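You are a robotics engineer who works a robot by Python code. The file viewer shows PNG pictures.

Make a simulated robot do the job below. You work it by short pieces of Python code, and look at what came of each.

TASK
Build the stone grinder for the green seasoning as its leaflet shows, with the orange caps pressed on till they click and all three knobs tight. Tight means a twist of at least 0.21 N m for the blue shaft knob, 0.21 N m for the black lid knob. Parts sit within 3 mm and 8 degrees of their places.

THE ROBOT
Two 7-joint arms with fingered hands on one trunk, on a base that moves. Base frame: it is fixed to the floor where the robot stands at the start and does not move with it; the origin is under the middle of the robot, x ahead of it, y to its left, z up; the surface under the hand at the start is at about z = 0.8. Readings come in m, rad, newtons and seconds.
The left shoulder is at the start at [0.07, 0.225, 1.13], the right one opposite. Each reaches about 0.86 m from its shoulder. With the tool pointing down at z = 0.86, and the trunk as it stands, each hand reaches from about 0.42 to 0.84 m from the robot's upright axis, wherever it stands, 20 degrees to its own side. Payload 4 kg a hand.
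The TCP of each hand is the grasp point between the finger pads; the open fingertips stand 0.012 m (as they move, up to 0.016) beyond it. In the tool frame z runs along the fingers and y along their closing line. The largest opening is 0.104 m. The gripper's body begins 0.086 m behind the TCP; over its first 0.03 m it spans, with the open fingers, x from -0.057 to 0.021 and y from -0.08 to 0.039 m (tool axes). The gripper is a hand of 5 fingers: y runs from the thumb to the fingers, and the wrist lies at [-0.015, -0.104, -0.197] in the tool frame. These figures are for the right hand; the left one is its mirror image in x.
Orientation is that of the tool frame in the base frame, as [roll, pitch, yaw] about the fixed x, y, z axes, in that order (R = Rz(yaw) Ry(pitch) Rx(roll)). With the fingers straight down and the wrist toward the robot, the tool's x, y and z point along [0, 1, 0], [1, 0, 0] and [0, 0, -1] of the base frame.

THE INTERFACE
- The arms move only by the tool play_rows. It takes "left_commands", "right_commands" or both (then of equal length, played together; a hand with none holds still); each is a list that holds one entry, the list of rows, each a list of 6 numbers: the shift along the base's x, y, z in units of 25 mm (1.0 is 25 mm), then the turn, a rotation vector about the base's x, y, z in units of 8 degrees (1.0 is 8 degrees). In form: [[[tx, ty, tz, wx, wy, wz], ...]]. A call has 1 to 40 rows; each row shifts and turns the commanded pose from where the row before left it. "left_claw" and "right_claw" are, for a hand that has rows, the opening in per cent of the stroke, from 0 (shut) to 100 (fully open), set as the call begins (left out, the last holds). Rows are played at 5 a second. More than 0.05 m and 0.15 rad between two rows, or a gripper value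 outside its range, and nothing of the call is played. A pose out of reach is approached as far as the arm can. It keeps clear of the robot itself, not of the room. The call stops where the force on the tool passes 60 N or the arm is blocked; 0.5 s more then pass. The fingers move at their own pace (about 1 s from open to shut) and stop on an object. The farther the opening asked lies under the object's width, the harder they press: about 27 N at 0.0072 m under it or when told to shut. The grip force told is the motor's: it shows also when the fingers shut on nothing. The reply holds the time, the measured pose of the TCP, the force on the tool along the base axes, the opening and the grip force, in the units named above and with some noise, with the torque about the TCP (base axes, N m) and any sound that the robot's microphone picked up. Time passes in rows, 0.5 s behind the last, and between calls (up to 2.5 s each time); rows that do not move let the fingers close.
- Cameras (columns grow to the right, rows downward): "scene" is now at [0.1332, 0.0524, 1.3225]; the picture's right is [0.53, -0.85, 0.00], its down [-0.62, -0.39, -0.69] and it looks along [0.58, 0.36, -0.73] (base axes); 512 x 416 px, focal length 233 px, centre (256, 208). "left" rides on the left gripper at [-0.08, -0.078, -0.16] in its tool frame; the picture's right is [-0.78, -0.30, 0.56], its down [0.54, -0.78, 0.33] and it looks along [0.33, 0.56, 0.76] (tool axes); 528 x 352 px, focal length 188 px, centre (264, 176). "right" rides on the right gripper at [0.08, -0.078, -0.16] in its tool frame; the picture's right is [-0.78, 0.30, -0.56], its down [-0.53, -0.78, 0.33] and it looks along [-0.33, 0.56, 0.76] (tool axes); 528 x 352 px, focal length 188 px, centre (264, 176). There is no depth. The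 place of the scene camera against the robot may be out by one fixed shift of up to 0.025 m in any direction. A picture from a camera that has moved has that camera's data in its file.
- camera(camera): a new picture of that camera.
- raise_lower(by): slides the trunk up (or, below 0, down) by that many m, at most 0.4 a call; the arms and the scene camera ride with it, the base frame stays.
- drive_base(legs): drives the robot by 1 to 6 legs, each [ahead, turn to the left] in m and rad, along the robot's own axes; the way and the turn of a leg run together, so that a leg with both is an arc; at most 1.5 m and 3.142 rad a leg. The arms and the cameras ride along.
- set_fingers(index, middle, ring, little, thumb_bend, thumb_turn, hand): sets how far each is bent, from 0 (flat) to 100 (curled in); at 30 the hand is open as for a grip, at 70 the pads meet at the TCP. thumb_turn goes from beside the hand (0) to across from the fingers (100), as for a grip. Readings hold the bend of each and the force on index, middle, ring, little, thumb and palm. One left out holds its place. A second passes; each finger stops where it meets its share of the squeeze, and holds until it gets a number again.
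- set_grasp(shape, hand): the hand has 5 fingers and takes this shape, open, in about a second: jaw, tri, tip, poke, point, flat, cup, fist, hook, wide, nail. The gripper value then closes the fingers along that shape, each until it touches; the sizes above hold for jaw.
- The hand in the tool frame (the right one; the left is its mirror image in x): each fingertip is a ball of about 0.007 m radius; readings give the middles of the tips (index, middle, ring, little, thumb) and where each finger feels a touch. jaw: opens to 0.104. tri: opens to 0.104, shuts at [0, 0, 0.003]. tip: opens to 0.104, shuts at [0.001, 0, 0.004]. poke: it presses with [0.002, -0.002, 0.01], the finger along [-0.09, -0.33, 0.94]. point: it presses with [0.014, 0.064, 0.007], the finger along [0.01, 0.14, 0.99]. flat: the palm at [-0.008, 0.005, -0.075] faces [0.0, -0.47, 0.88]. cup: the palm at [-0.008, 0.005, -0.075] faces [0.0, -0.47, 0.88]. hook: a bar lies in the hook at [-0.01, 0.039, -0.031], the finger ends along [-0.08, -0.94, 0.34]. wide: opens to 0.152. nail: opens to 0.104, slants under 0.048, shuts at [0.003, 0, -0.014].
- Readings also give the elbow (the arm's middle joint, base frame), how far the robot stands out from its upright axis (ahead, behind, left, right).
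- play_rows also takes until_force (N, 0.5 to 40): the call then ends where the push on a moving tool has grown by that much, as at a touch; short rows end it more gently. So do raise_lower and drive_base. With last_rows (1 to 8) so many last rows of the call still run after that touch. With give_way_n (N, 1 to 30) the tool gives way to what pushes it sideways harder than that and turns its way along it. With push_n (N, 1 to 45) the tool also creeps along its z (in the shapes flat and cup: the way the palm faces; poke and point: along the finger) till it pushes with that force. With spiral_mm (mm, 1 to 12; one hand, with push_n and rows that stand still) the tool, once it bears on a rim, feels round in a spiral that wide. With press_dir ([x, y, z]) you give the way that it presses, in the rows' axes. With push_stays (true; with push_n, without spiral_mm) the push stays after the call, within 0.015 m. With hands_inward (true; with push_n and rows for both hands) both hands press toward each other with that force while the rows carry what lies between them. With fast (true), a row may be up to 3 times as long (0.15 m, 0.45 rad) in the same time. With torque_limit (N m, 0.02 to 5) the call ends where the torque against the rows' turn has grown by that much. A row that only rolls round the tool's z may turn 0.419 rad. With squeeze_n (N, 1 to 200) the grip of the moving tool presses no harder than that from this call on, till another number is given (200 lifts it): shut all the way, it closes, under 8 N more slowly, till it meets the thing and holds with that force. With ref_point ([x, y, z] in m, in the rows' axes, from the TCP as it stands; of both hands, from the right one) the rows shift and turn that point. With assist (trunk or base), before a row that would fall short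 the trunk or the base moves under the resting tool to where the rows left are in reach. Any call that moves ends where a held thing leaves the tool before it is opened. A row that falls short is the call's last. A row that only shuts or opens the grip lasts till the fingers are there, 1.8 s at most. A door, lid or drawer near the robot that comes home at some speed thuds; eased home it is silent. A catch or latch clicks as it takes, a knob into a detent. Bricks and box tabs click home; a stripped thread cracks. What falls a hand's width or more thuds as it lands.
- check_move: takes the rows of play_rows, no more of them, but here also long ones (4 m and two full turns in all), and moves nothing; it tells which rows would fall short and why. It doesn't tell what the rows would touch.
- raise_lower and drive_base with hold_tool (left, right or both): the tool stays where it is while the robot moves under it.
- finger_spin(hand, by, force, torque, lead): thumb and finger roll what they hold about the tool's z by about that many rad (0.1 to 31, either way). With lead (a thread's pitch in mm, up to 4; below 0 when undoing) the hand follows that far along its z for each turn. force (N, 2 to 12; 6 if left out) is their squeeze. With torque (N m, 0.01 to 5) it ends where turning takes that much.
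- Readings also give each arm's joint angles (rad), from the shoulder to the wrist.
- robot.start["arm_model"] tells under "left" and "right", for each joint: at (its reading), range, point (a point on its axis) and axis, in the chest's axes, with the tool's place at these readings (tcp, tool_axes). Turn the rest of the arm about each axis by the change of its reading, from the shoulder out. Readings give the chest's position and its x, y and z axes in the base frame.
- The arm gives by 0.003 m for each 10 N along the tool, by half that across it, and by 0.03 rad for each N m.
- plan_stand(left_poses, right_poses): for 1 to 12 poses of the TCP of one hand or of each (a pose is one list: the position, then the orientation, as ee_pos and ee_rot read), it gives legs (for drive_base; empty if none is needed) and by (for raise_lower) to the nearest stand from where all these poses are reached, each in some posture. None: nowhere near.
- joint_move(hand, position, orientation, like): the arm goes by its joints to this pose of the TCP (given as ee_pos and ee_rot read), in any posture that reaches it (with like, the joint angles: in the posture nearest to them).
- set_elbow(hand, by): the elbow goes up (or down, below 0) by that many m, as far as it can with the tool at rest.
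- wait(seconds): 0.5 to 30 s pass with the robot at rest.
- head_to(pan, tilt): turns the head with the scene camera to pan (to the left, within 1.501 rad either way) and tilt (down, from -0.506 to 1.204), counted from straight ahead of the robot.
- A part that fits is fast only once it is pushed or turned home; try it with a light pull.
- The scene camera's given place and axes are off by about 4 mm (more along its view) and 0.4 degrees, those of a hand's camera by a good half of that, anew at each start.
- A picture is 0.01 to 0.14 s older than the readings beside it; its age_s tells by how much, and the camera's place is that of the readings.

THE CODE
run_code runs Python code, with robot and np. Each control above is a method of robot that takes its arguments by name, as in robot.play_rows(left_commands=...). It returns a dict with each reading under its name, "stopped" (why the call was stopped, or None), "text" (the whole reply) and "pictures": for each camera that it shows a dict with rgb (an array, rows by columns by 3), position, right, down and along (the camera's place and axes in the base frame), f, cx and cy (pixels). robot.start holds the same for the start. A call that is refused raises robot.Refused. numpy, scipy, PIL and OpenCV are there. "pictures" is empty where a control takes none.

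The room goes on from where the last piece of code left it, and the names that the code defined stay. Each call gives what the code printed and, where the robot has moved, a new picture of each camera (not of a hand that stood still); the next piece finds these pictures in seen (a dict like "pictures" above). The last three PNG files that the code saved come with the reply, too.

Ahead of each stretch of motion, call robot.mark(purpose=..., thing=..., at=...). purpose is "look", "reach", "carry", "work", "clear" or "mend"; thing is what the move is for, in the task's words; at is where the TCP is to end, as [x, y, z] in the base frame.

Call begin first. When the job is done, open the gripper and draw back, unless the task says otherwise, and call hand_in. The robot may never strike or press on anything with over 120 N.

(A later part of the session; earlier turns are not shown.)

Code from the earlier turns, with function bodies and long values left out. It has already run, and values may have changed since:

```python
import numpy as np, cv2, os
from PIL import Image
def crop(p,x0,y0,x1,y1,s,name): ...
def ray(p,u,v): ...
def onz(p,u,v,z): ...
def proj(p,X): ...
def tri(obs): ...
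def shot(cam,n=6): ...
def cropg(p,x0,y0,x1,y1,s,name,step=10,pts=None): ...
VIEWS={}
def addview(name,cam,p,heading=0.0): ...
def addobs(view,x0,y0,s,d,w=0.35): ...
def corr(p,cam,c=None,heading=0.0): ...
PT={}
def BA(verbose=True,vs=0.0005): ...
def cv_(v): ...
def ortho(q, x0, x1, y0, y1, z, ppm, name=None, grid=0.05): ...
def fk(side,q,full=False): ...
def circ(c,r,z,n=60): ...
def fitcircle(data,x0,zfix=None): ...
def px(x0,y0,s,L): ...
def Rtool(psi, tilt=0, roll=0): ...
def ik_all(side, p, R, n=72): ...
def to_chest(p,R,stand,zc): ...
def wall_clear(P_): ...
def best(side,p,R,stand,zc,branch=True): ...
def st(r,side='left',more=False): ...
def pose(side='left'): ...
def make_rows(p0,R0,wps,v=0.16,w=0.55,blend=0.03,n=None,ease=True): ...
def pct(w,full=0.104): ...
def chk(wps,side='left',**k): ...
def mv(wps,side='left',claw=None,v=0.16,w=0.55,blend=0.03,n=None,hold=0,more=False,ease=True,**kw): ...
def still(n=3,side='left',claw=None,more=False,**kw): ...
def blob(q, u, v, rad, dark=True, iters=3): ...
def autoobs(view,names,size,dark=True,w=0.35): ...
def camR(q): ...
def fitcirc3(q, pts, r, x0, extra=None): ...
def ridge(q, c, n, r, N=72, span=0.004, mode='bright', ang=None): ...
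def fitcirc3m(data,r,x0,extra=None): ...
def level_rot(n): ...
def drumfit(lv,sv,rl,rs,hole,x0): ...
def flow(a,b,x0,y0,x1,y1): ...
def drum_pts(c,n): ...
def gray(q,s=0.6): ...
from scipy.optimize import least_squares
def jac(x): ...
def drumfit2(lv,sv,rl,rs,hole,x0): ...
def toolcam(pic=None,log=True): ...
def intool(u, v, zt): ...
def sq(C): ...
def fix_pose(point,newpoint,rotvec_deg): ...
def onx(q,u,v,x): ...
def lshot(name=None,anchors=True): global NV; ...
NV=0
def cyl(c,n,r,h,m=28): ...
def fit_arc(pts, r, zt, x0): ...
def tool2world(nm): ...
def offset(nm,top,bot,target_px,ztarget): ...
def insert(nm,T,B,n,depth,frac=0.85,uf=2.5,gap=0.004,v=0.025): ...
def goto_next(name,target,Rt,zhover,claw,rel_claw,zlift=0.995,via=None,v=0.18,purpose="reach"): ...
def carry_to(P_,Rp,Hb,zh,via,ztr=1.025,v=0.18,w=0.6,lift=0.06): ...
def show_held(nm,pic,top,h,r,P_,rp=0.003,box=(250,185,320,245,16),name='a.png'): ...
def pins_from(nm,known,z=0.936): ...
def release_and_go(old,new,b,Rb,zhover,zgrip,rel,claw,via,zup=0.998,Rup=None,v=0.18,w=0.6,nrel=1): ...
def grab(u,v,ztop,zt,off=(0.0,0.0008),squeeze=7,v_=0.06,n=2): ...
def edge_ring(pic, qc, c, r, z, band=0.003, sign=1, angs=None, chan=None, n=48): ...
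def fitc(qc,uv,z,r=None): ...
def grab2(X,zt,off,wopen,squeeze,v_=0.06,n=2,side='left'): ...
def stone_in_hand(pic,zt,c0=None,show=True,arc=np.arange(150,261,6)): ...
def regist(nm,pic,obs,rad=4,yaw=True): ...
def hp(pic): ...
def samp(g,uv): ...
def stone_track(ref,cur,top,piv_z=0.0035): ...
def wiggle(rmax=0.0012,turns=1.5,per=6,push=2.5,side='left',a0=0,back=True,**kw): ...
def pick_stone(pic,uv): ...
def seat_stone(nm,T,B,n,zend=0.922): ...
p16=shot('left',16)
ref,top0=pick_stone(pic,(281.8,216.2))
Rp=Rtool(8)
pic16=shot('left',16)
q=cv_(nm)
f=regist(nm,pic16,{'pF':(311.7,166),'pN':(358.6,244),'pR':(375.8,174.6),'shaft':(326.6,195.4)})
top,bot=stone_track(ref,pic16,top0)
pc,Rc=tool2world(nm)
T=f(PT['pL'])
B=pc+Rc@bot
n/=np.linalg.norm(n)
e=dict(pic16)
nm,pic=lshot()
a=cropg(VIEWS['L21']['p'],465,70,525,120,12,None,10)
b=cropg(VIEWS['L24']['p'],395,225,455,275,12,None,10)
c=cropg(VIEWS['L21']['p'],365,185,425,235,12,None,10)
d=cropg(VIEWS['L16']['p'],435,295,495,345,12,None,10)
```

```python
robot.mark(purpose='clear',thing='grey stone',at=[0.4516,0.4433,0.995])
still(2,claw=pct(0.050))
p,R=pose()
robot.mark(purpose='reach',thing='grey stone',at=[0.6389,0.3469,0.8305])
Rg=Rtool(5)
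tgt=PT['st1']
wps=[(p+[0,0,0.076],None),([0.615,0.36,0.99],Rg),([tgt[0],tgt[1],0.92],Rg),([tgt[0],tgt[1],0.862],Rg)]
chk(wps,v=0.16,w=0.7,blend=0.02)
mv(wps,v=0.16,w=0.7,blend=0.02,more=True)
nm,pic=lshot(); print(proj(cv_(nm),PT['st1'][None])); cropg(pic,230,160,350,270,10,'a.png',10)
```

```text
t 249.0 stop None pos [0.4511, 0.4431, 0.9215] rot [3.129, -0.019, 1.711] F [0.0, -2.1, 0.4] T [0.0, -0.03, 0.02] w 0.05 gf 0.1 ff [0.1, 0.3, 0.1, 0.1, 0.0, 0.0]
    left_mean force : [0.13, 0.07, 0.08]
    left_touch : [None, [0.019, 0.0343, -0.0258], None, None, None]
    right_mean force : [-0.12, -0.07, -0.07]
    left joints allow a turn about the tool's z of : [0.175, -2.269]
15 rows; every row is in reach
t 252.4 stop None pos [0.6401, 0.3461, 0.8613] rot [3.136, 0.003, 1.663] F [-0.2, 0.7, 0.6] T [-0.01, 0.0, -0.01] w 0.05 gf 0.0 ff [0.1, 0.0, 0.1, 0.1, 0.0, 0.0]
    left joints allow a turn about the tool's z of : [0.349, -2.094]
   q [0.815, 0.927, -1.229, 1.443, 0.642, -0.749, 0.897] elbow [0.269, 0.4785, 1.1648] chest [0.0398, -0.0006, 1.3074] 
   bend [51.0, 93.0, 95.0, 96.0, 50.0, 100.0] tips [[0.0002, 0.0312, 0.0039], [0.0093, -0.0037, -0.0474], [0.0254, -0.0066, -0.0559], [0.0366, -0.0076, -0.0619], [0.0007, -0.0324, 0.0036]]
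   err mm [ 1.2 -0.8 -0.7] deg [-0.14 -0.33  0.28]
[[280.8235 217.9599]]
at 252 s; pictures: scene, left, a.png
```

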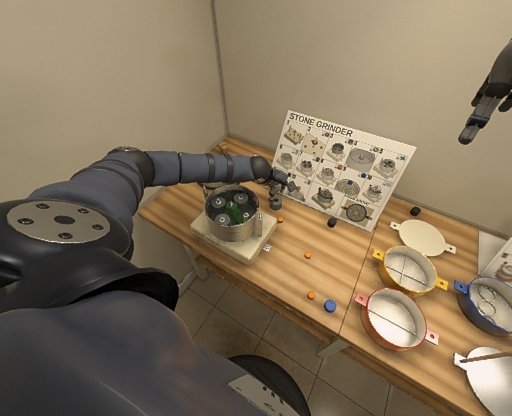

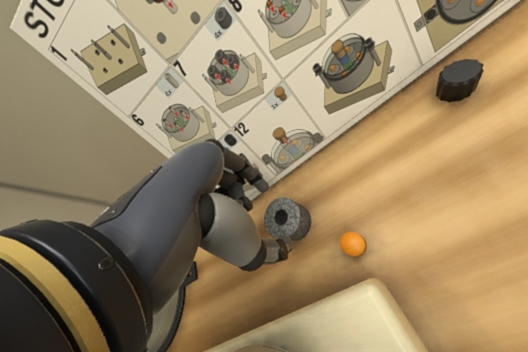

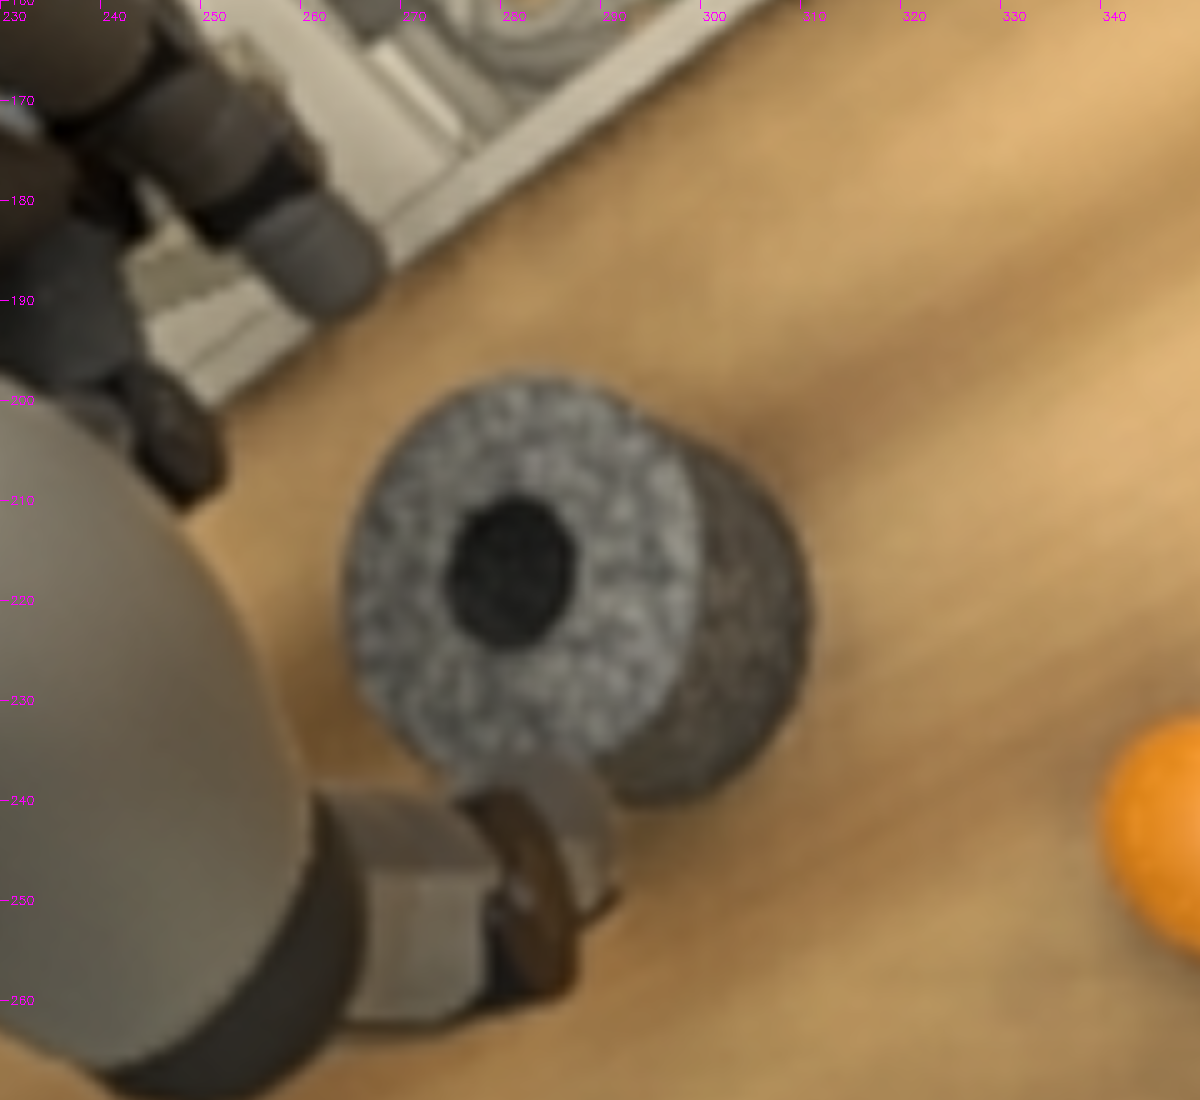

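```python
p16=shot('left',16); cropg(p16,170,0,450,180,5,'b.png',50)
ref,top0=pick_stone(pic,(281.2,217.2))
robot.mark(purpose='carry',thing='grey stone',at=[0.465,0.3384,0.921])
Rp=Rtool(8)
carry_to(PT['pR'],Rp,[top0[0],top0[1],0.0],0.998,[([0.615,0.345,1.015],None)],v=0.15,ztr=1.018)
nm,pic=lshot(); 
q=cv_(nm); print(proj(q,np.array([PT[k] for k in ['pF','pL','pN','pR','shaft']])))
cropg(pic,240,180,320,250,14,'a.png',10); cropg(pic,160,120,400,350,5,'c.png',20)
```

```text
stone in tool [0.0011 0.     0.0085] 0.244792110152904
t 253.7 stop None pos [0.6393, 0.3484, 0.8313] rot [3.135, 0.003, 1.662] F [-0.1, -0.1, 0.4] T [0.0, 0.04, 0.0] w 0.0544 gf 0.1 ff [0.1, 0.1, 0.0, 0.2, 0.1, 0.0]
    left joints allow a turn about the tool's z of : [0.349, -2.094]
   q [0.775, 0.881, -1.23, 1.358, 0.607, -0.684, 0.901] elbow [0.2715, 0.4689, 1.1513] chest [0.0398, -0.0005, 1.3074] 
   bend [48.0, 93.0, 95.0, 96.0, 50.0, 100.0] tips [[0.0004, 0.0348, 0.0041], [0.0093, -0.0037, -0.0474], [0.0254, -0.0066, -0.0559], [0.0366, -0.0076, -0.0619], [-0.0005, -0.0364, 0.0032]]
   err mm [-1.2  0.8  0.8] deg [ 0.01 -0.06 -0.06]
t 255.4 stop None pos [0.6392, 0.3481, 0.8314] rot [3.137, 0.004, 1.661] F [0.2, 0.2, 0.0] T [-0.01, 0.07, 0.02] w 0.039 gf 12.1 ff [11.4, 0.1, 0.0, 0.1, 11.3, 0.0]
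    left_mean force : [0.09, 0.05, 0.07]
    left_touch : [[0.0007, 0.0225, 0.0044], None, None, None, [-0.0009, -0.0233, 0.0029]]
    right_mean force : [0.03, -0.09, 0.16]
    left joints allow a turn about the tool's z of : [0.349, -2.094]
   q [0.777, 0.881, -1.23, 1.358, 0.609, -0.686, 0.899] elbow [0.2715, 0.4689, 1.1513] chest [0.0398, -0.0005, 1.3074] 
   bend [55.0, 99.0, 100.0, 100.0, 55.0, 100.0] tips [[-0.0009, 0.0259, 0.0037], [0.0088, -0.004, -0.0566], [0.0253, -0.0063, -0.0632], [0.0354, -0.0072, -0.0686], [-0.0004, -0.028, 0.0034]]
hole [-0.0007 -0.0003  0.0086] 0.35
ZT -0.0010999999999999899
14 rows; every row is in reach
t 258.6 stop None pos [0.4655, 0.3396, 0.9987] rot [3.137, -0.003, 1.709] F [-0.2, -0.9, -1.9] T [-0.03, -0.01, 0.0] w 0.0387 gf 12.3 ff [11.0, 0.1, 0.1, 0.0, 11.0, 0.1]
    left_touch : [[0.001, 0.0224, 0.0044], None, None, None, [-0.0003, -0.0229, 0.0024]]
    left joints allow a turn about the tool's z of : [4.014, -1.745]
   q [0.761, 1.484, -1.166, 2.311, 0.613, -1.03, 1.244] elbow [0.1477, 0.5533, 1.2776] chest [0.0413, -0.0001, 1.3066] 
   bend [55.0, 100.0, 100.0, 100.0, 55.0, 100.0] tips [[-0.0009, 0.0259, 0.0037], [0.0099, -0.0024, -0.0581], [0.025, -0.0049, -0.0649], [0.0369, -0.0057, -0.0698], [-0.0004, -0.028, 0.0034]]
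   err mm [0.3 0.4 0.7] deg [ 0.21 -0.24 -0.08]
[[252.0376 205.4407]
 [234.4274 253.9968]
 [275.4868 281.0222]
 [294.581  220.7277]
 [254.2392 236.8199]]
at 259 s; pictures: scene, left, b.png, a.png, c.png
```

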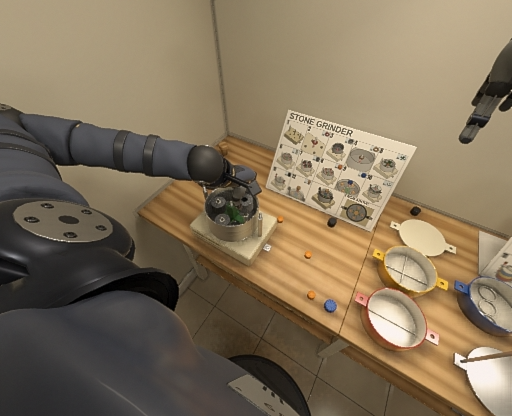

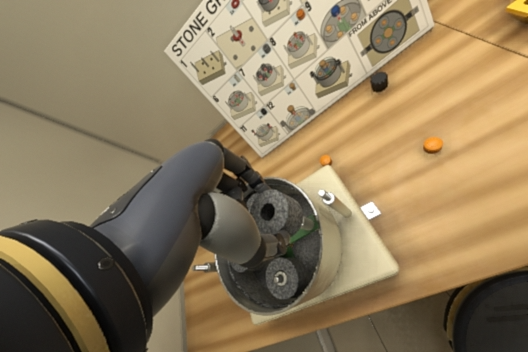

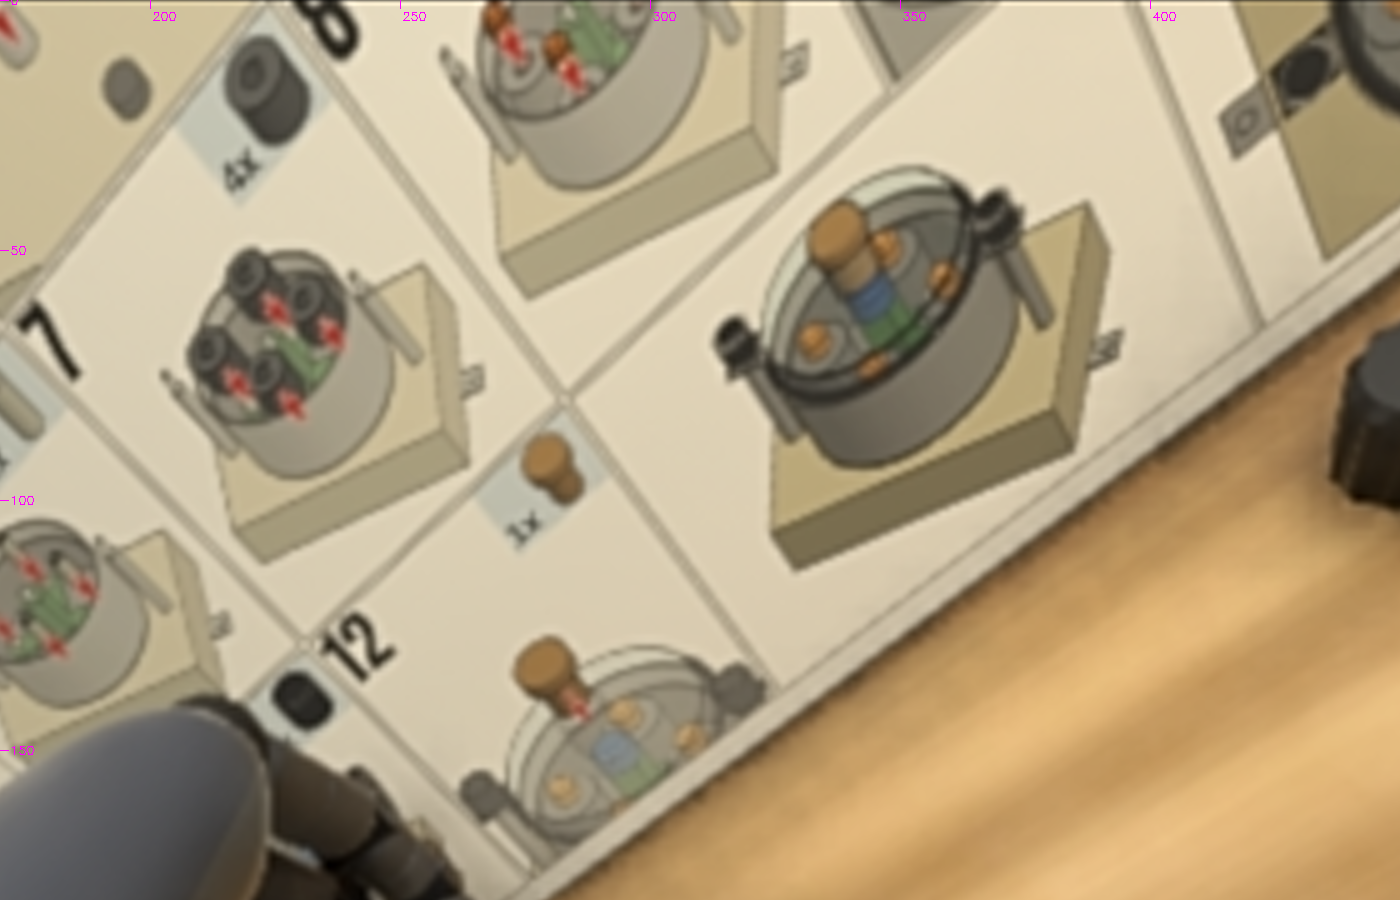

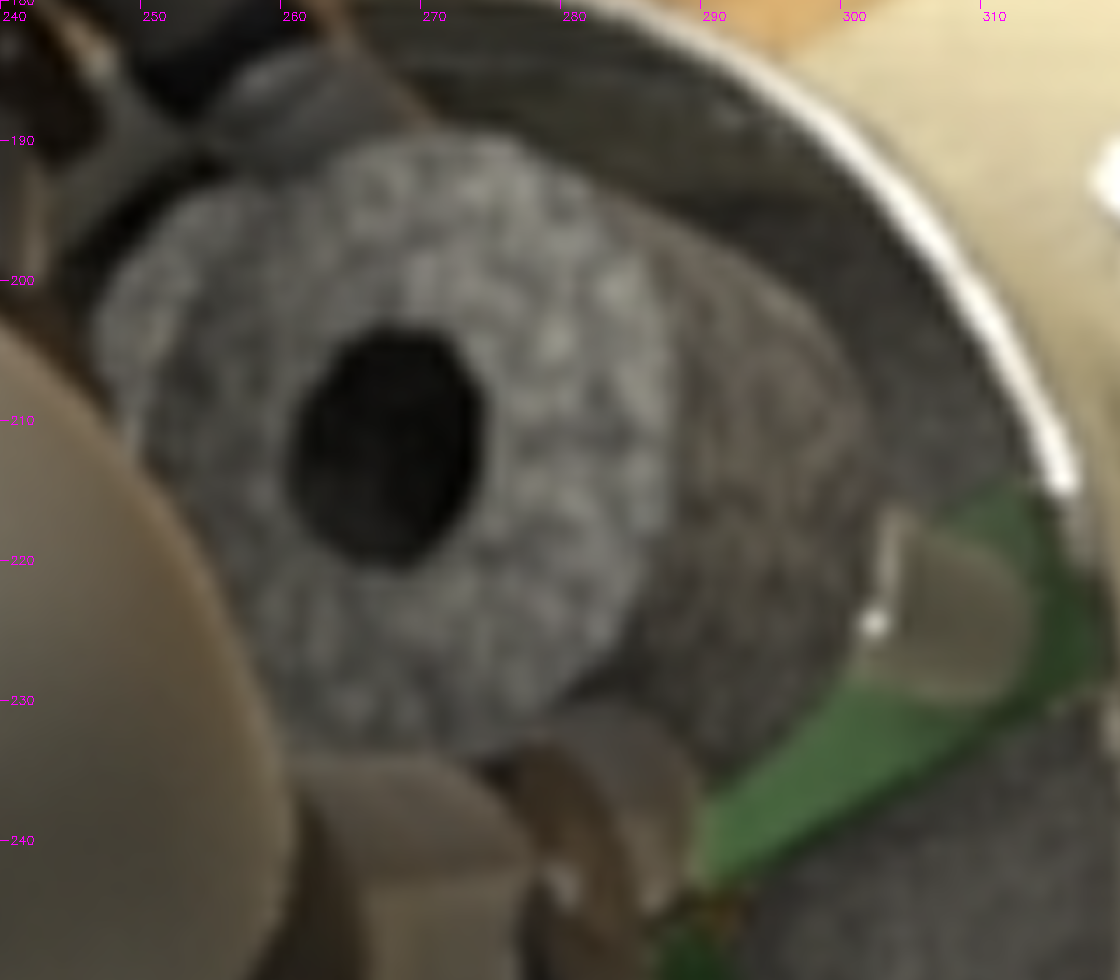

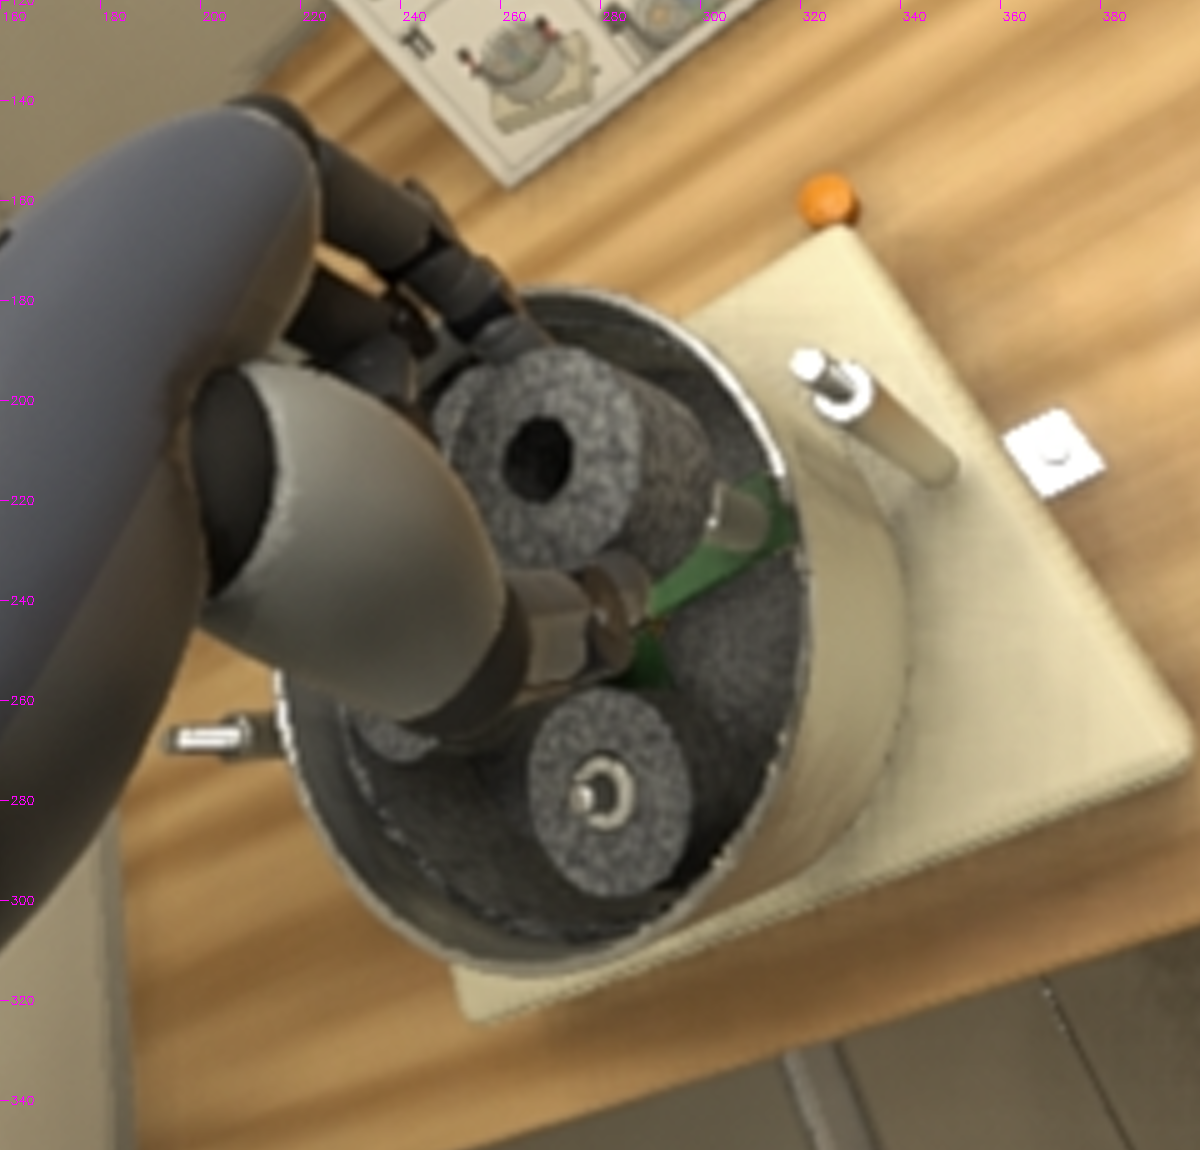

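```python
pic16=shot('left',16); q=cv_(nm)
top,bot=stone_track(ref,pic16,top0)
pc,Rc=tool2world(nm); B=pc+Rc@bot; n=Rc@(top-bot); n/=np.linalg.norm(n); print(B,np.degrees(n[:2]))
arc=px(240,180,14,[(985,548),(1020,570),(1037,610),(1030,660),(1000,695),(965,705)])
Pp=np.array([onz(q,u,v,0.8895)[:2] for u,v in arc]); s=least_squares(lambda x:(np.linalg.norm(Pp-x,axis=1)-0.008)*1000,PT['pR'][:2]); print('bushR bottom',s.x,s.fun.round(1))
T=np.array([*s.x,0.936])
uv=blob(pic16,276.2,279.2,3.5,dark=False); W=onz(q,*uv,0.936); print('pN',uv,(W-PT['pN'])*1000)
uv=blob(pic16,321.5,193,4,dark=False); W=onz(q,*uv,0.9683); print('postR',uv,(W-PT['postR'])*1000)
e=dict(pic16); e['rgb']=np.clip(pic16['rgb'].astype(float)*2,0,255).astype(np.uint8)
cropg(e,270,200,330,250,20,'a.png',10,pts=np.vstack([proj(toolcam(),cyl(top,bot-top,0.0228,0.0325,60)),proj(q,cyl(np.array([T[0],T[1],0.8895]),[0,0,1],0.008,0.035))]))
```

```text
shift mm [-0.03 -0.17  0.  ] rot deg [ 0.  -1.  -0.9] corr 0.83
[0.4642 0.3373 0.9659] [-0.1332  0.9803]
bushR bottom [0.4664 0.338 ] [-0.   0.1 -0.  -0.1  0.   0.1]
pN (np.float64(277.1657915643119), np.float64(279.27967421874877)) [ 1.3539 -2.6736 -0.0903]
postR (np.float64(321.4814302686402), np.float64(192.68506643646128)) [ 0.0741 -0.2997 -0.0037]
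at 259 s; pictures: a.png
```

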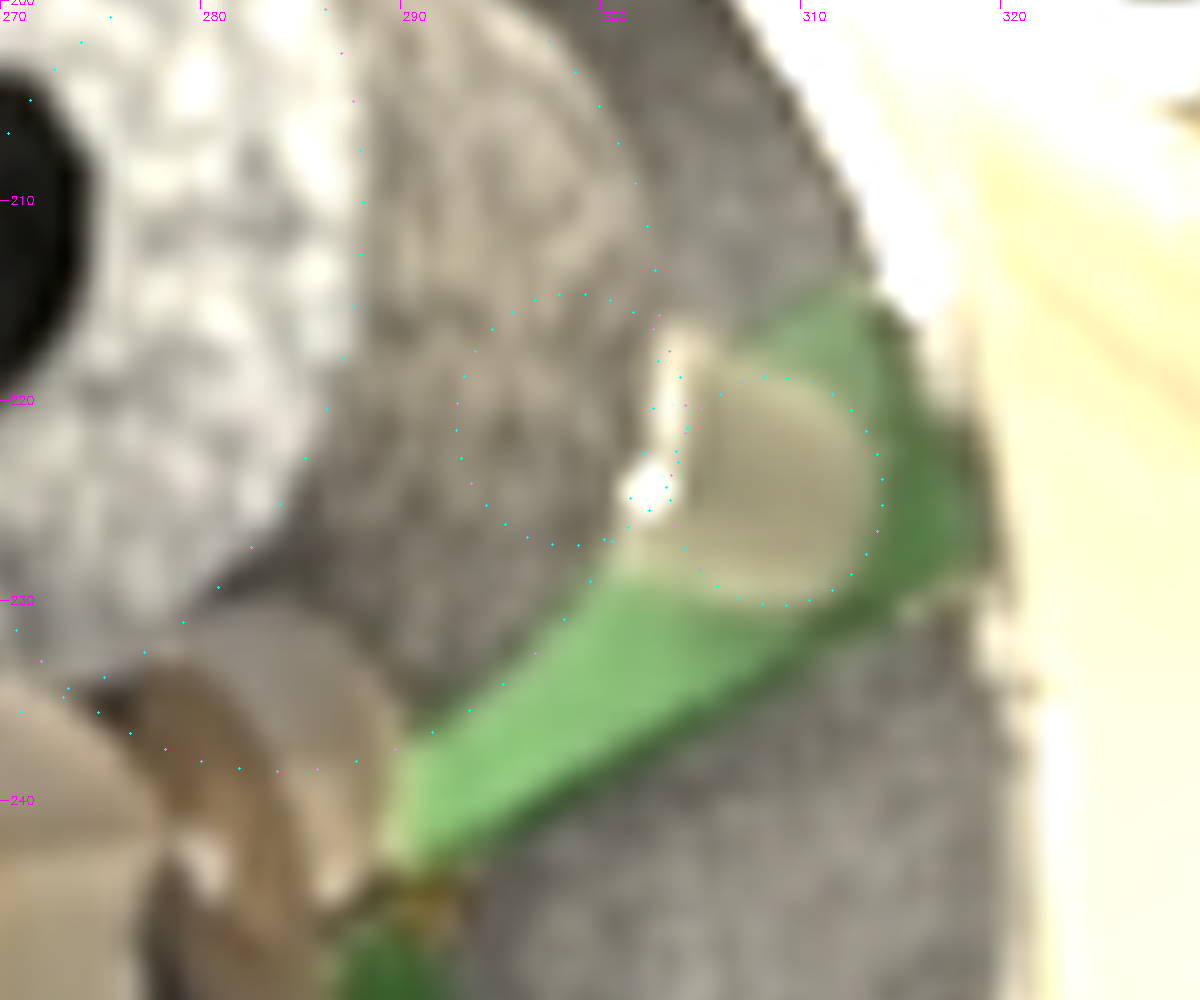

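```python
r=seat_stone(nm,np.array([0.4661,0.3377,0.936]),B,n)
nm,pic=lshot(); cropg(pic,220,150,350,270,9,'a.png',10)
```

```text
t 262.2 stop None pos [0.4673, 0.3392, 0.9212] rot [3.141, -0.02, 1.707] F [0.0, -0.8, -0.5] T [0.01, -0.02, 0.02] w 0.0385 gf 12.1 ff [11.0, 0.0, 0.0, 0.0, 11.1, 0.1]
    left_touch : [[0.0013, 0.0226, 0.0039], None, None, None, [-0.0003, -0.0227, 0.0033]]
    left joints allow a turn about the tool's z of : [0.524, -1.92]
   q [0.712, 1.372, -1.323, 2.18, 0.382, -0.956, 1.358] elbow [0.1671, 0.5451, 1.244] chest [0.0405, 0.0001, 1.3046] 
   bend [55.0, 100.0, 100.0, 100.0, 55.0, 100.0] tips [[-0.0009, 0.0259, 0.0037], [0.0099, -0.0024, -0.0581], [0.025, -0.0049, -0.0649], [0.0369, -0.0057, -0.0698], [-0.0004, -0.028, 0.0034]]
   err mm [-0.2 -0.4 -2.1] deg [ 0.1   0.25 -0.11]
z 0.9212
at 262 s; pictures: scene, left, a.png
```

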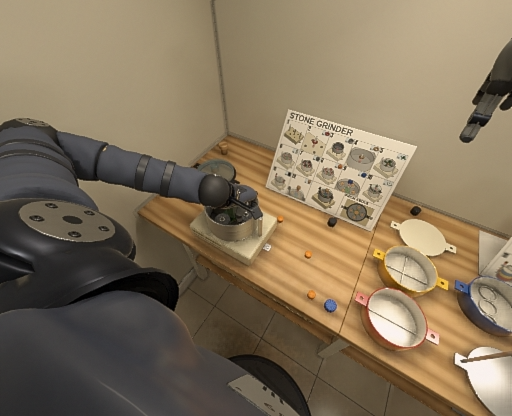

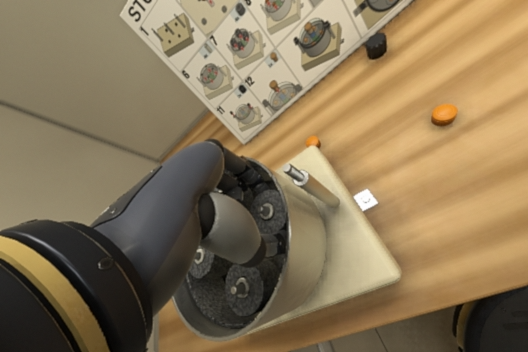

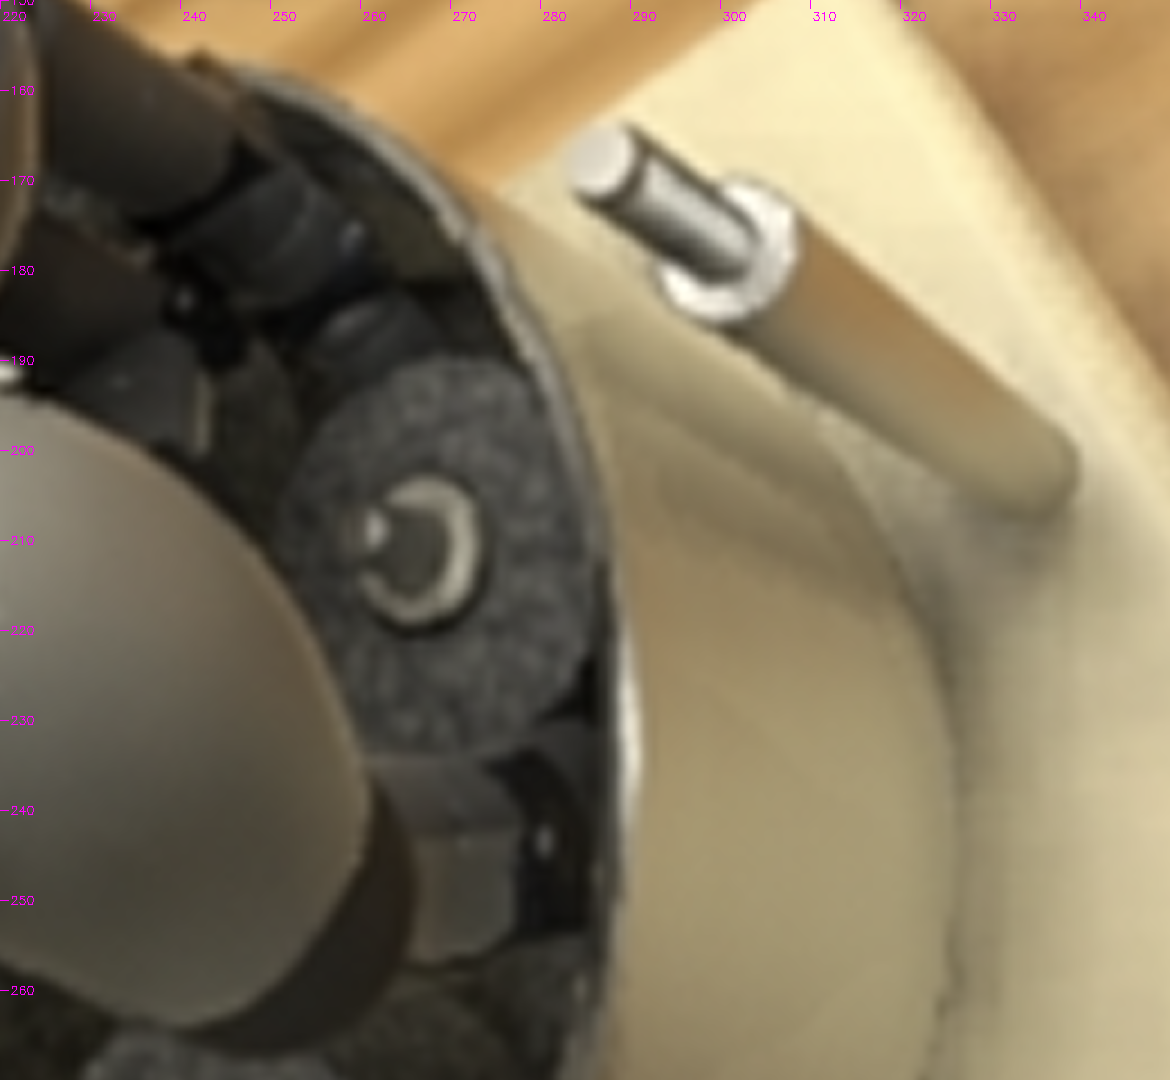

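```python
V=VIEWS['L27']['p']; q=cv_('L27')
print(q['position'])
cropg(V,300,215,430,352,9,'a.png',10)
ps=shot('scene',12); cropg(ps,195,160,295,260,11,'b.png',10)
print([k for k in VIEWS])
```

```text
[0.5717 0.2605 1.0159]
['s0', 'l0', 'r0', 's1', 's2', 'l1', 'r1', 'l2', 's3', 'l3', 'l4', 'l5', 'l6', 's4', 'l7', 'l8', 'l9', 'l10', 's7', 'l11', 's8', 'l12', 'l13', 'l14', 's9', 'l15', 's10', 'l16', 's11', 'l17', 's12', 'l18', 's13', 'l19', 's14', 'l20', 's15', 'l21', 's16', 'l22', 's17', 'l23', 'l24', 'l25', 'l26', 's18', 'l27', 'l29', 'l30', 'l31', 's20', 'r2', 'l32', 'l33', 'l34', 'l35', 'l36', 's21', 'l37', 'l38', 's22', 'L1', 'L2', 'L3', 'L4', 'L5', 'L6', 'L7', 'L8', 'L9', 'L10', 'L11', 'L12', 'L13', 'L14', 'L15', 'L16', 'L17', 'L18', 'L19', 'L20', 'L21', 'L22', 'L23', 'L24', 'L25', 'L26', 'L27', 'L28', 'L29']
at 262 s; pictures: a.png, b.png
```

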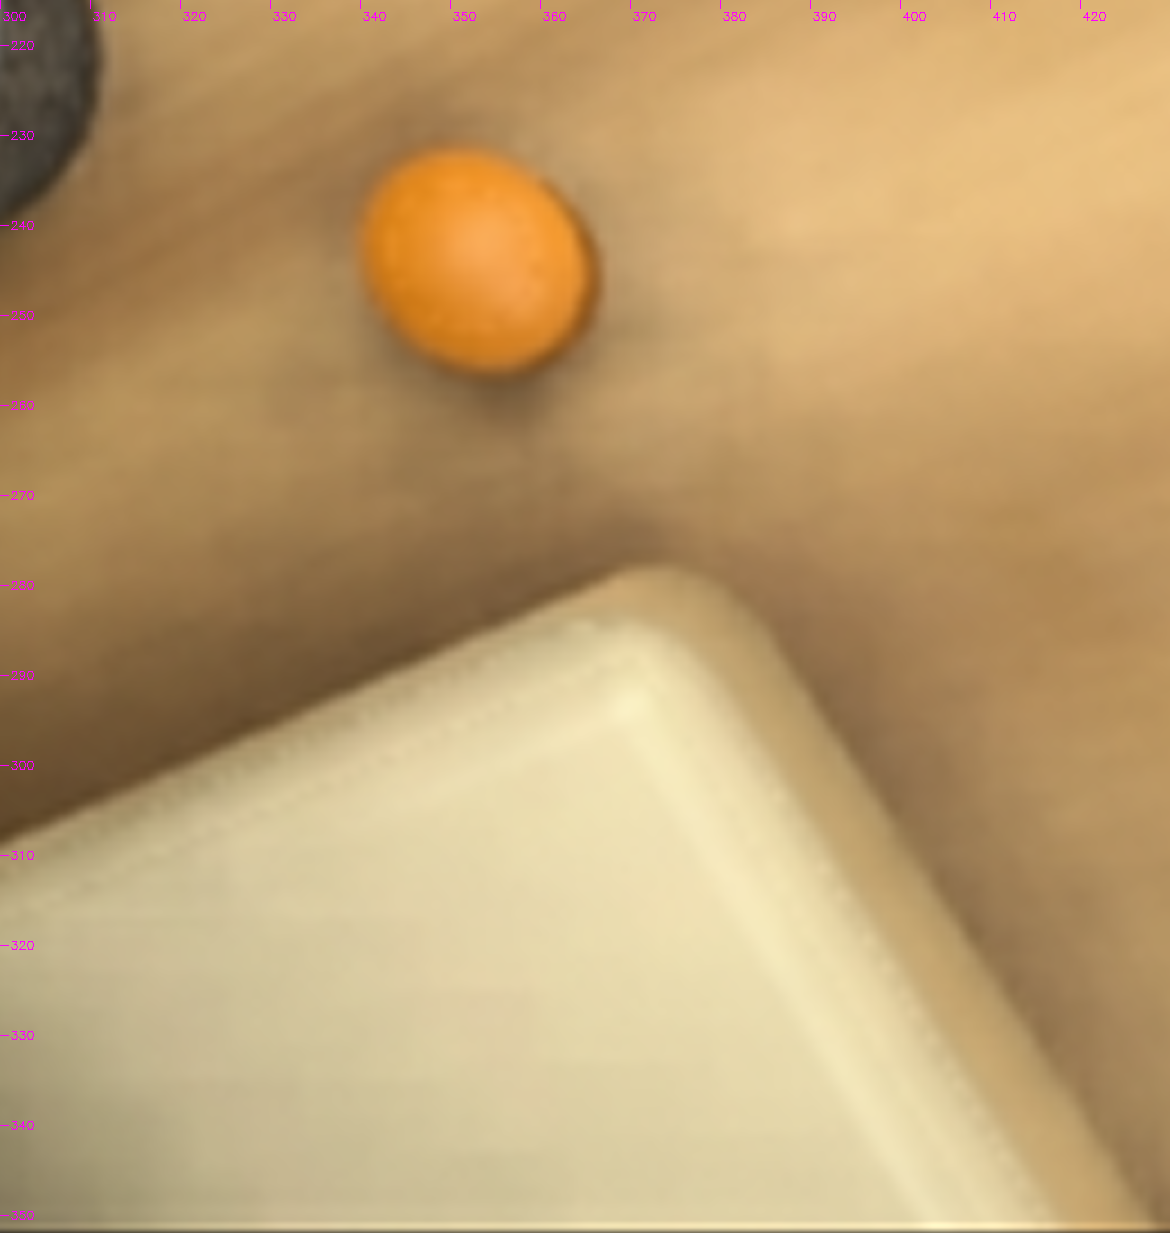

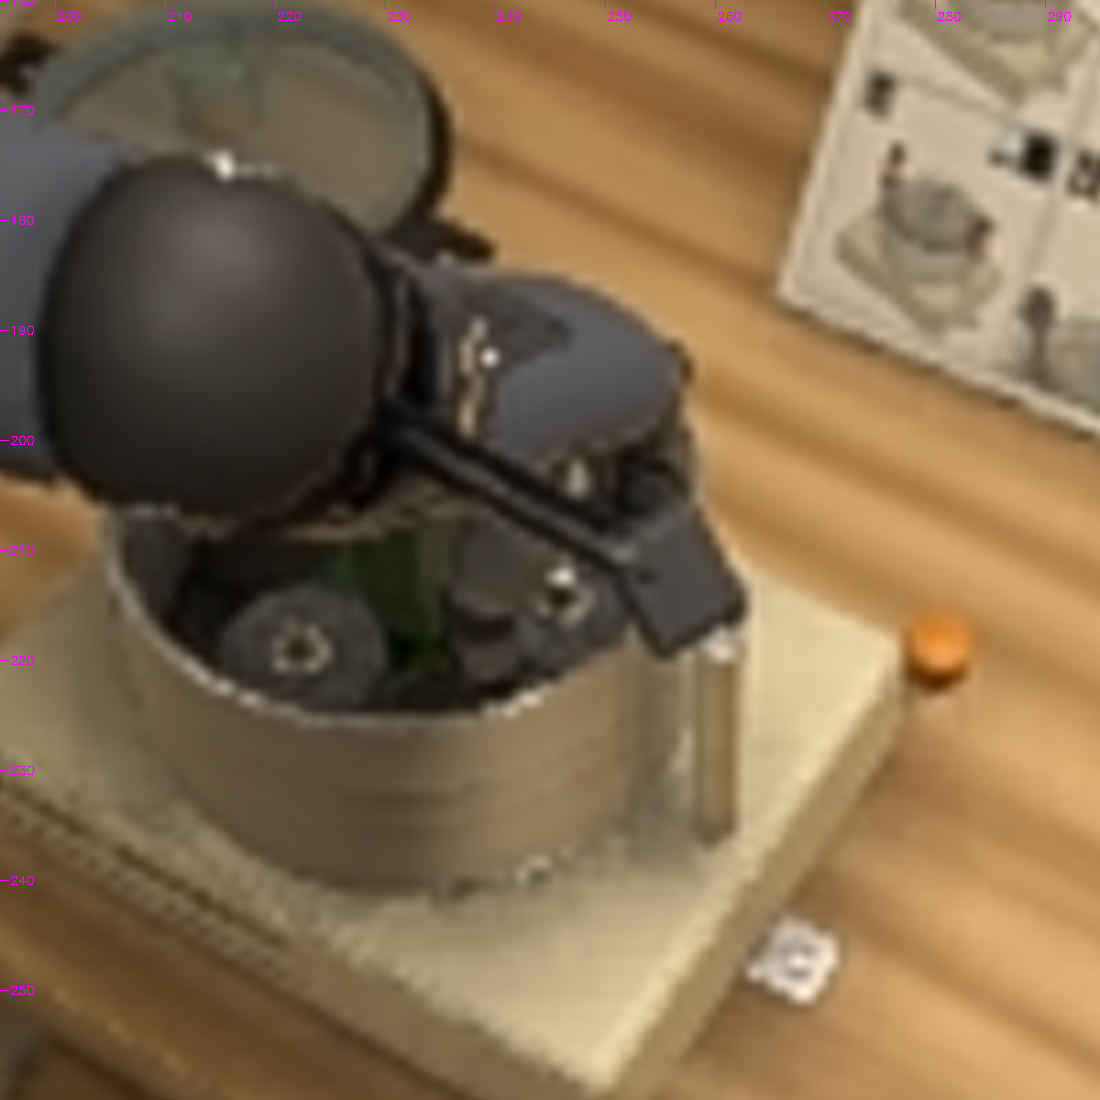

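```python
q=cv_('L27')
u8=np.array([np.cos(np.radians(8.2)),np.sin(np.radians(8.2))]); v8=np.array([-u8[1],u8[0]])
def tb(P_): d=np.array(P_)[:2]-PT['shaft'][:2]; return np.round([d@u8,d@v8],4)
for (x,y,z) in [(0,842,0.8),(300,708,0.8),(620,572,0.8),(760,620,0.8),(1160,1228,0.8),(0,885,0.85),(560,630,0.85),(720,670,0.85),(1060,1228,0.85),(630,700,0.856)]:
    u,v=px(300,215,9,[(x,y)])[0]; W=onz(q,u,v,z); print((x,y,z),W,tb(W))
V=VIEWS['L27']['p']
o=edge_ring(V,q,PT['cap1'],0.011,0.8095,band=0.003,sign=-1,chan=lambda g:g[...,0]-g[...,2]); print('cap1',fitc(q,o,0.8095),tb(PT['cap1']))
for vn,k in (('L24','cap2'),('L21','cap2'),('L21','cap3'),('L15','cap2')):
    q=cv_(vn); V=VIEWS[vn]['p']
    for z in (0.808,0.810,0.812):
        o=edge_ring(V,q,PT[k],0.011,z,band=0.004,sign=-1,chan=lambda g:g[...,0]-g[...,2]); print(vn,k,z,fitc(q,o,z))
```

```text
(0, 842, 0.8) [0.553  0.3699 0.8   ] [ 0.0912 -0.0323]
(300, 708, 0.8) [0.5589 0.3303 0.8   ] [ 0.0914 -0.0724]
(620, 572, 0.8) [0.5638 0.2934 0.8   ] [ 0.091  -0.1096]
(760, 620, 0.8) [0.5573 0.2832 0.8   ] [ 0.0831 -0.1187]
(1160, 1228, 0.8) [0.5115 0.2765 0.8   ] [ 0.0368 -0.1189]
(0, 885, 0.85) [0.5543 0.3457 0.85  ] [ 0.0891 -0.0565]
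(560, 630, 0.85) [0.5629 0.2918 0.85  ] [ 0.0899 -0.111 ]
(720, 670, 0.85) [0.5582 0.2822 0.85  ] [ 0.0838 -0.1199]
(1060, 1228, 0.85) [0.5259 0.2782 0.85  ] [ 0.0513 -0.1192]
(630, 700, 0.856) [0.5581 0.2881 0.856 ] [ 0.0846 -0.114 ]
cap1 (array([0.5945, 0.2921, 0.0109]), np.float64(0.25614302483510726)) [ 0.1208 -0.1153]
L24 cap2 0.808 (array([0.5365, 0.1396, 0.0109]), np.float64(0.096569151897162))
L24 cap2 0.81 (array([0.5365, 0.1398, 0.0108]), np.float64(0.1261209858850124))
L24 cap2 0.812 (array([0.5365, 0.1399, 0.0107]), np.float64(0.10361961264516907))
L21 cap2 0.808 (array([0.5366, 0.14  , 0.0109]), np.float64(0.1574128341335202))
L21 cap2 0.81 (array([0.5367, 0.1405, 0.0108]), np.float64(0.14929256214710485))
L21 cap2 0.812 (array([0.5367, 0.1408, 0.0108]), np.float64(0.14490990902800013))
L21 cap3 0.808 (array([0.4313, 0.0639, 0.0112]), np.float64(0.8538300571097882))
L21 cap3 0.81 (array([0.4324, 0.065 , 0.0111]), np.float64(0.2069278297168166))
L21 cap3 0.812 (array([0.4335, 0.0661, 0.0109]), np.float64(0.1840672442704892))
L15 cap2 0.808 (array([0.5369, 0.1422, 0.0111]), np.float64(0.11460426726950491))
L15 cap2 0.81 (array([0.5371, 0.1418, 0.011 ]), np.float64(0.10503655123768382))
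L15 cap2 0.812 (array([0.5373, 0.1415, 0.0109]), np.float64(0.13438869750557983))
at 262 s; pictures: none, as the robot has not moved
```

```python
robot.mark(purpose='clear',thing='grey stone',at=[0.4673,0.3392,0.995])
still(2,claw=pct(0.050))
p,R=pose()
robot.mark(purpose='reach',thing='orange cap',at=[0.5945,0.2921,0.812])
Rg=Rtool(52)
tgt=np.array([0.5945,0.2921,0.812])
wps=[(p+[0,0,0.074],None),([0.575,0.305,0.99],Rtool(38)),([tgt[0],tgt[1],0.93],Rg),([tgt[0],tgt[1],0.872],Rg)]
chk(wps+[(tgt,Rg)],v=0.16,w=0.7,blend=0.02)
mv(wps,v=0.16,w=0.7,blend=0.02,more=True)
nm,pic=lshot(); print(proj(cv_(nm),PT['cap1'][None])); cropg(pic,230,160,350,290,9,'a.png',10)
ps=shot('scene',8); cropg(ps,195,160,315,260,10,'b.png',10)
```

```text
t 263.4 stop None pos [0.467, 0.3395, 0.9215] rot [3.141, -0.022, 1.707] F [0.1, 0.1, -0.2] T [0.05, 0.01, 0.02] w 0.0488 gf 0.1 ff [0.2, 0.1, 0.0, 0.1, 0.1, 0.1]
    left_mean force : [0.0, -0.13, -0.27]
    right_mean force : [-0.12, 0.04, -0.32]
    left joints allow a turn about the tool's z of : [0.524, -1.92]
14 rows; every row is in reach
t 266.2 stop None pos [0.5944, 0.2914, 0.8736] rot [-3.138, 0.002, 2.477] F [0.3, 0.5, 0.1] T [-0.04, 0.01, -0.02] w 0.0501 gf 0.1 ff [0.0, 0.1, 0.1, 0.1, 0.0, 0.0]
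    left joints allow a turn about the tool's z of : [1.396, -1.92]
   q [0.826, 0.738, -1.25, 1.616, 0.393, -1.527, 1.819] elbow [0.3017, 0.4336, 1.1354] chest [0.0406, 0.0009, 1.3061] 
   bend [50.0, 93.0, 95.0, 96.0, 51.0, 100.0] tips [[-0.0001, 0.0317, 0.0038], [0.0093, -0.004, -0.0465], [0.0256, -0.0068, -0.0562], [0.0357, -0.0084, -0.0622], [-0.0006, -0.0348, 0.0027]]
   err mm [-0.1 -0.7  1.6] deg [-0.23  0.04 -0.08]
[[293.9071 219.3718]]
at 266 s; pictures: scene, left, a.png, b.png
```

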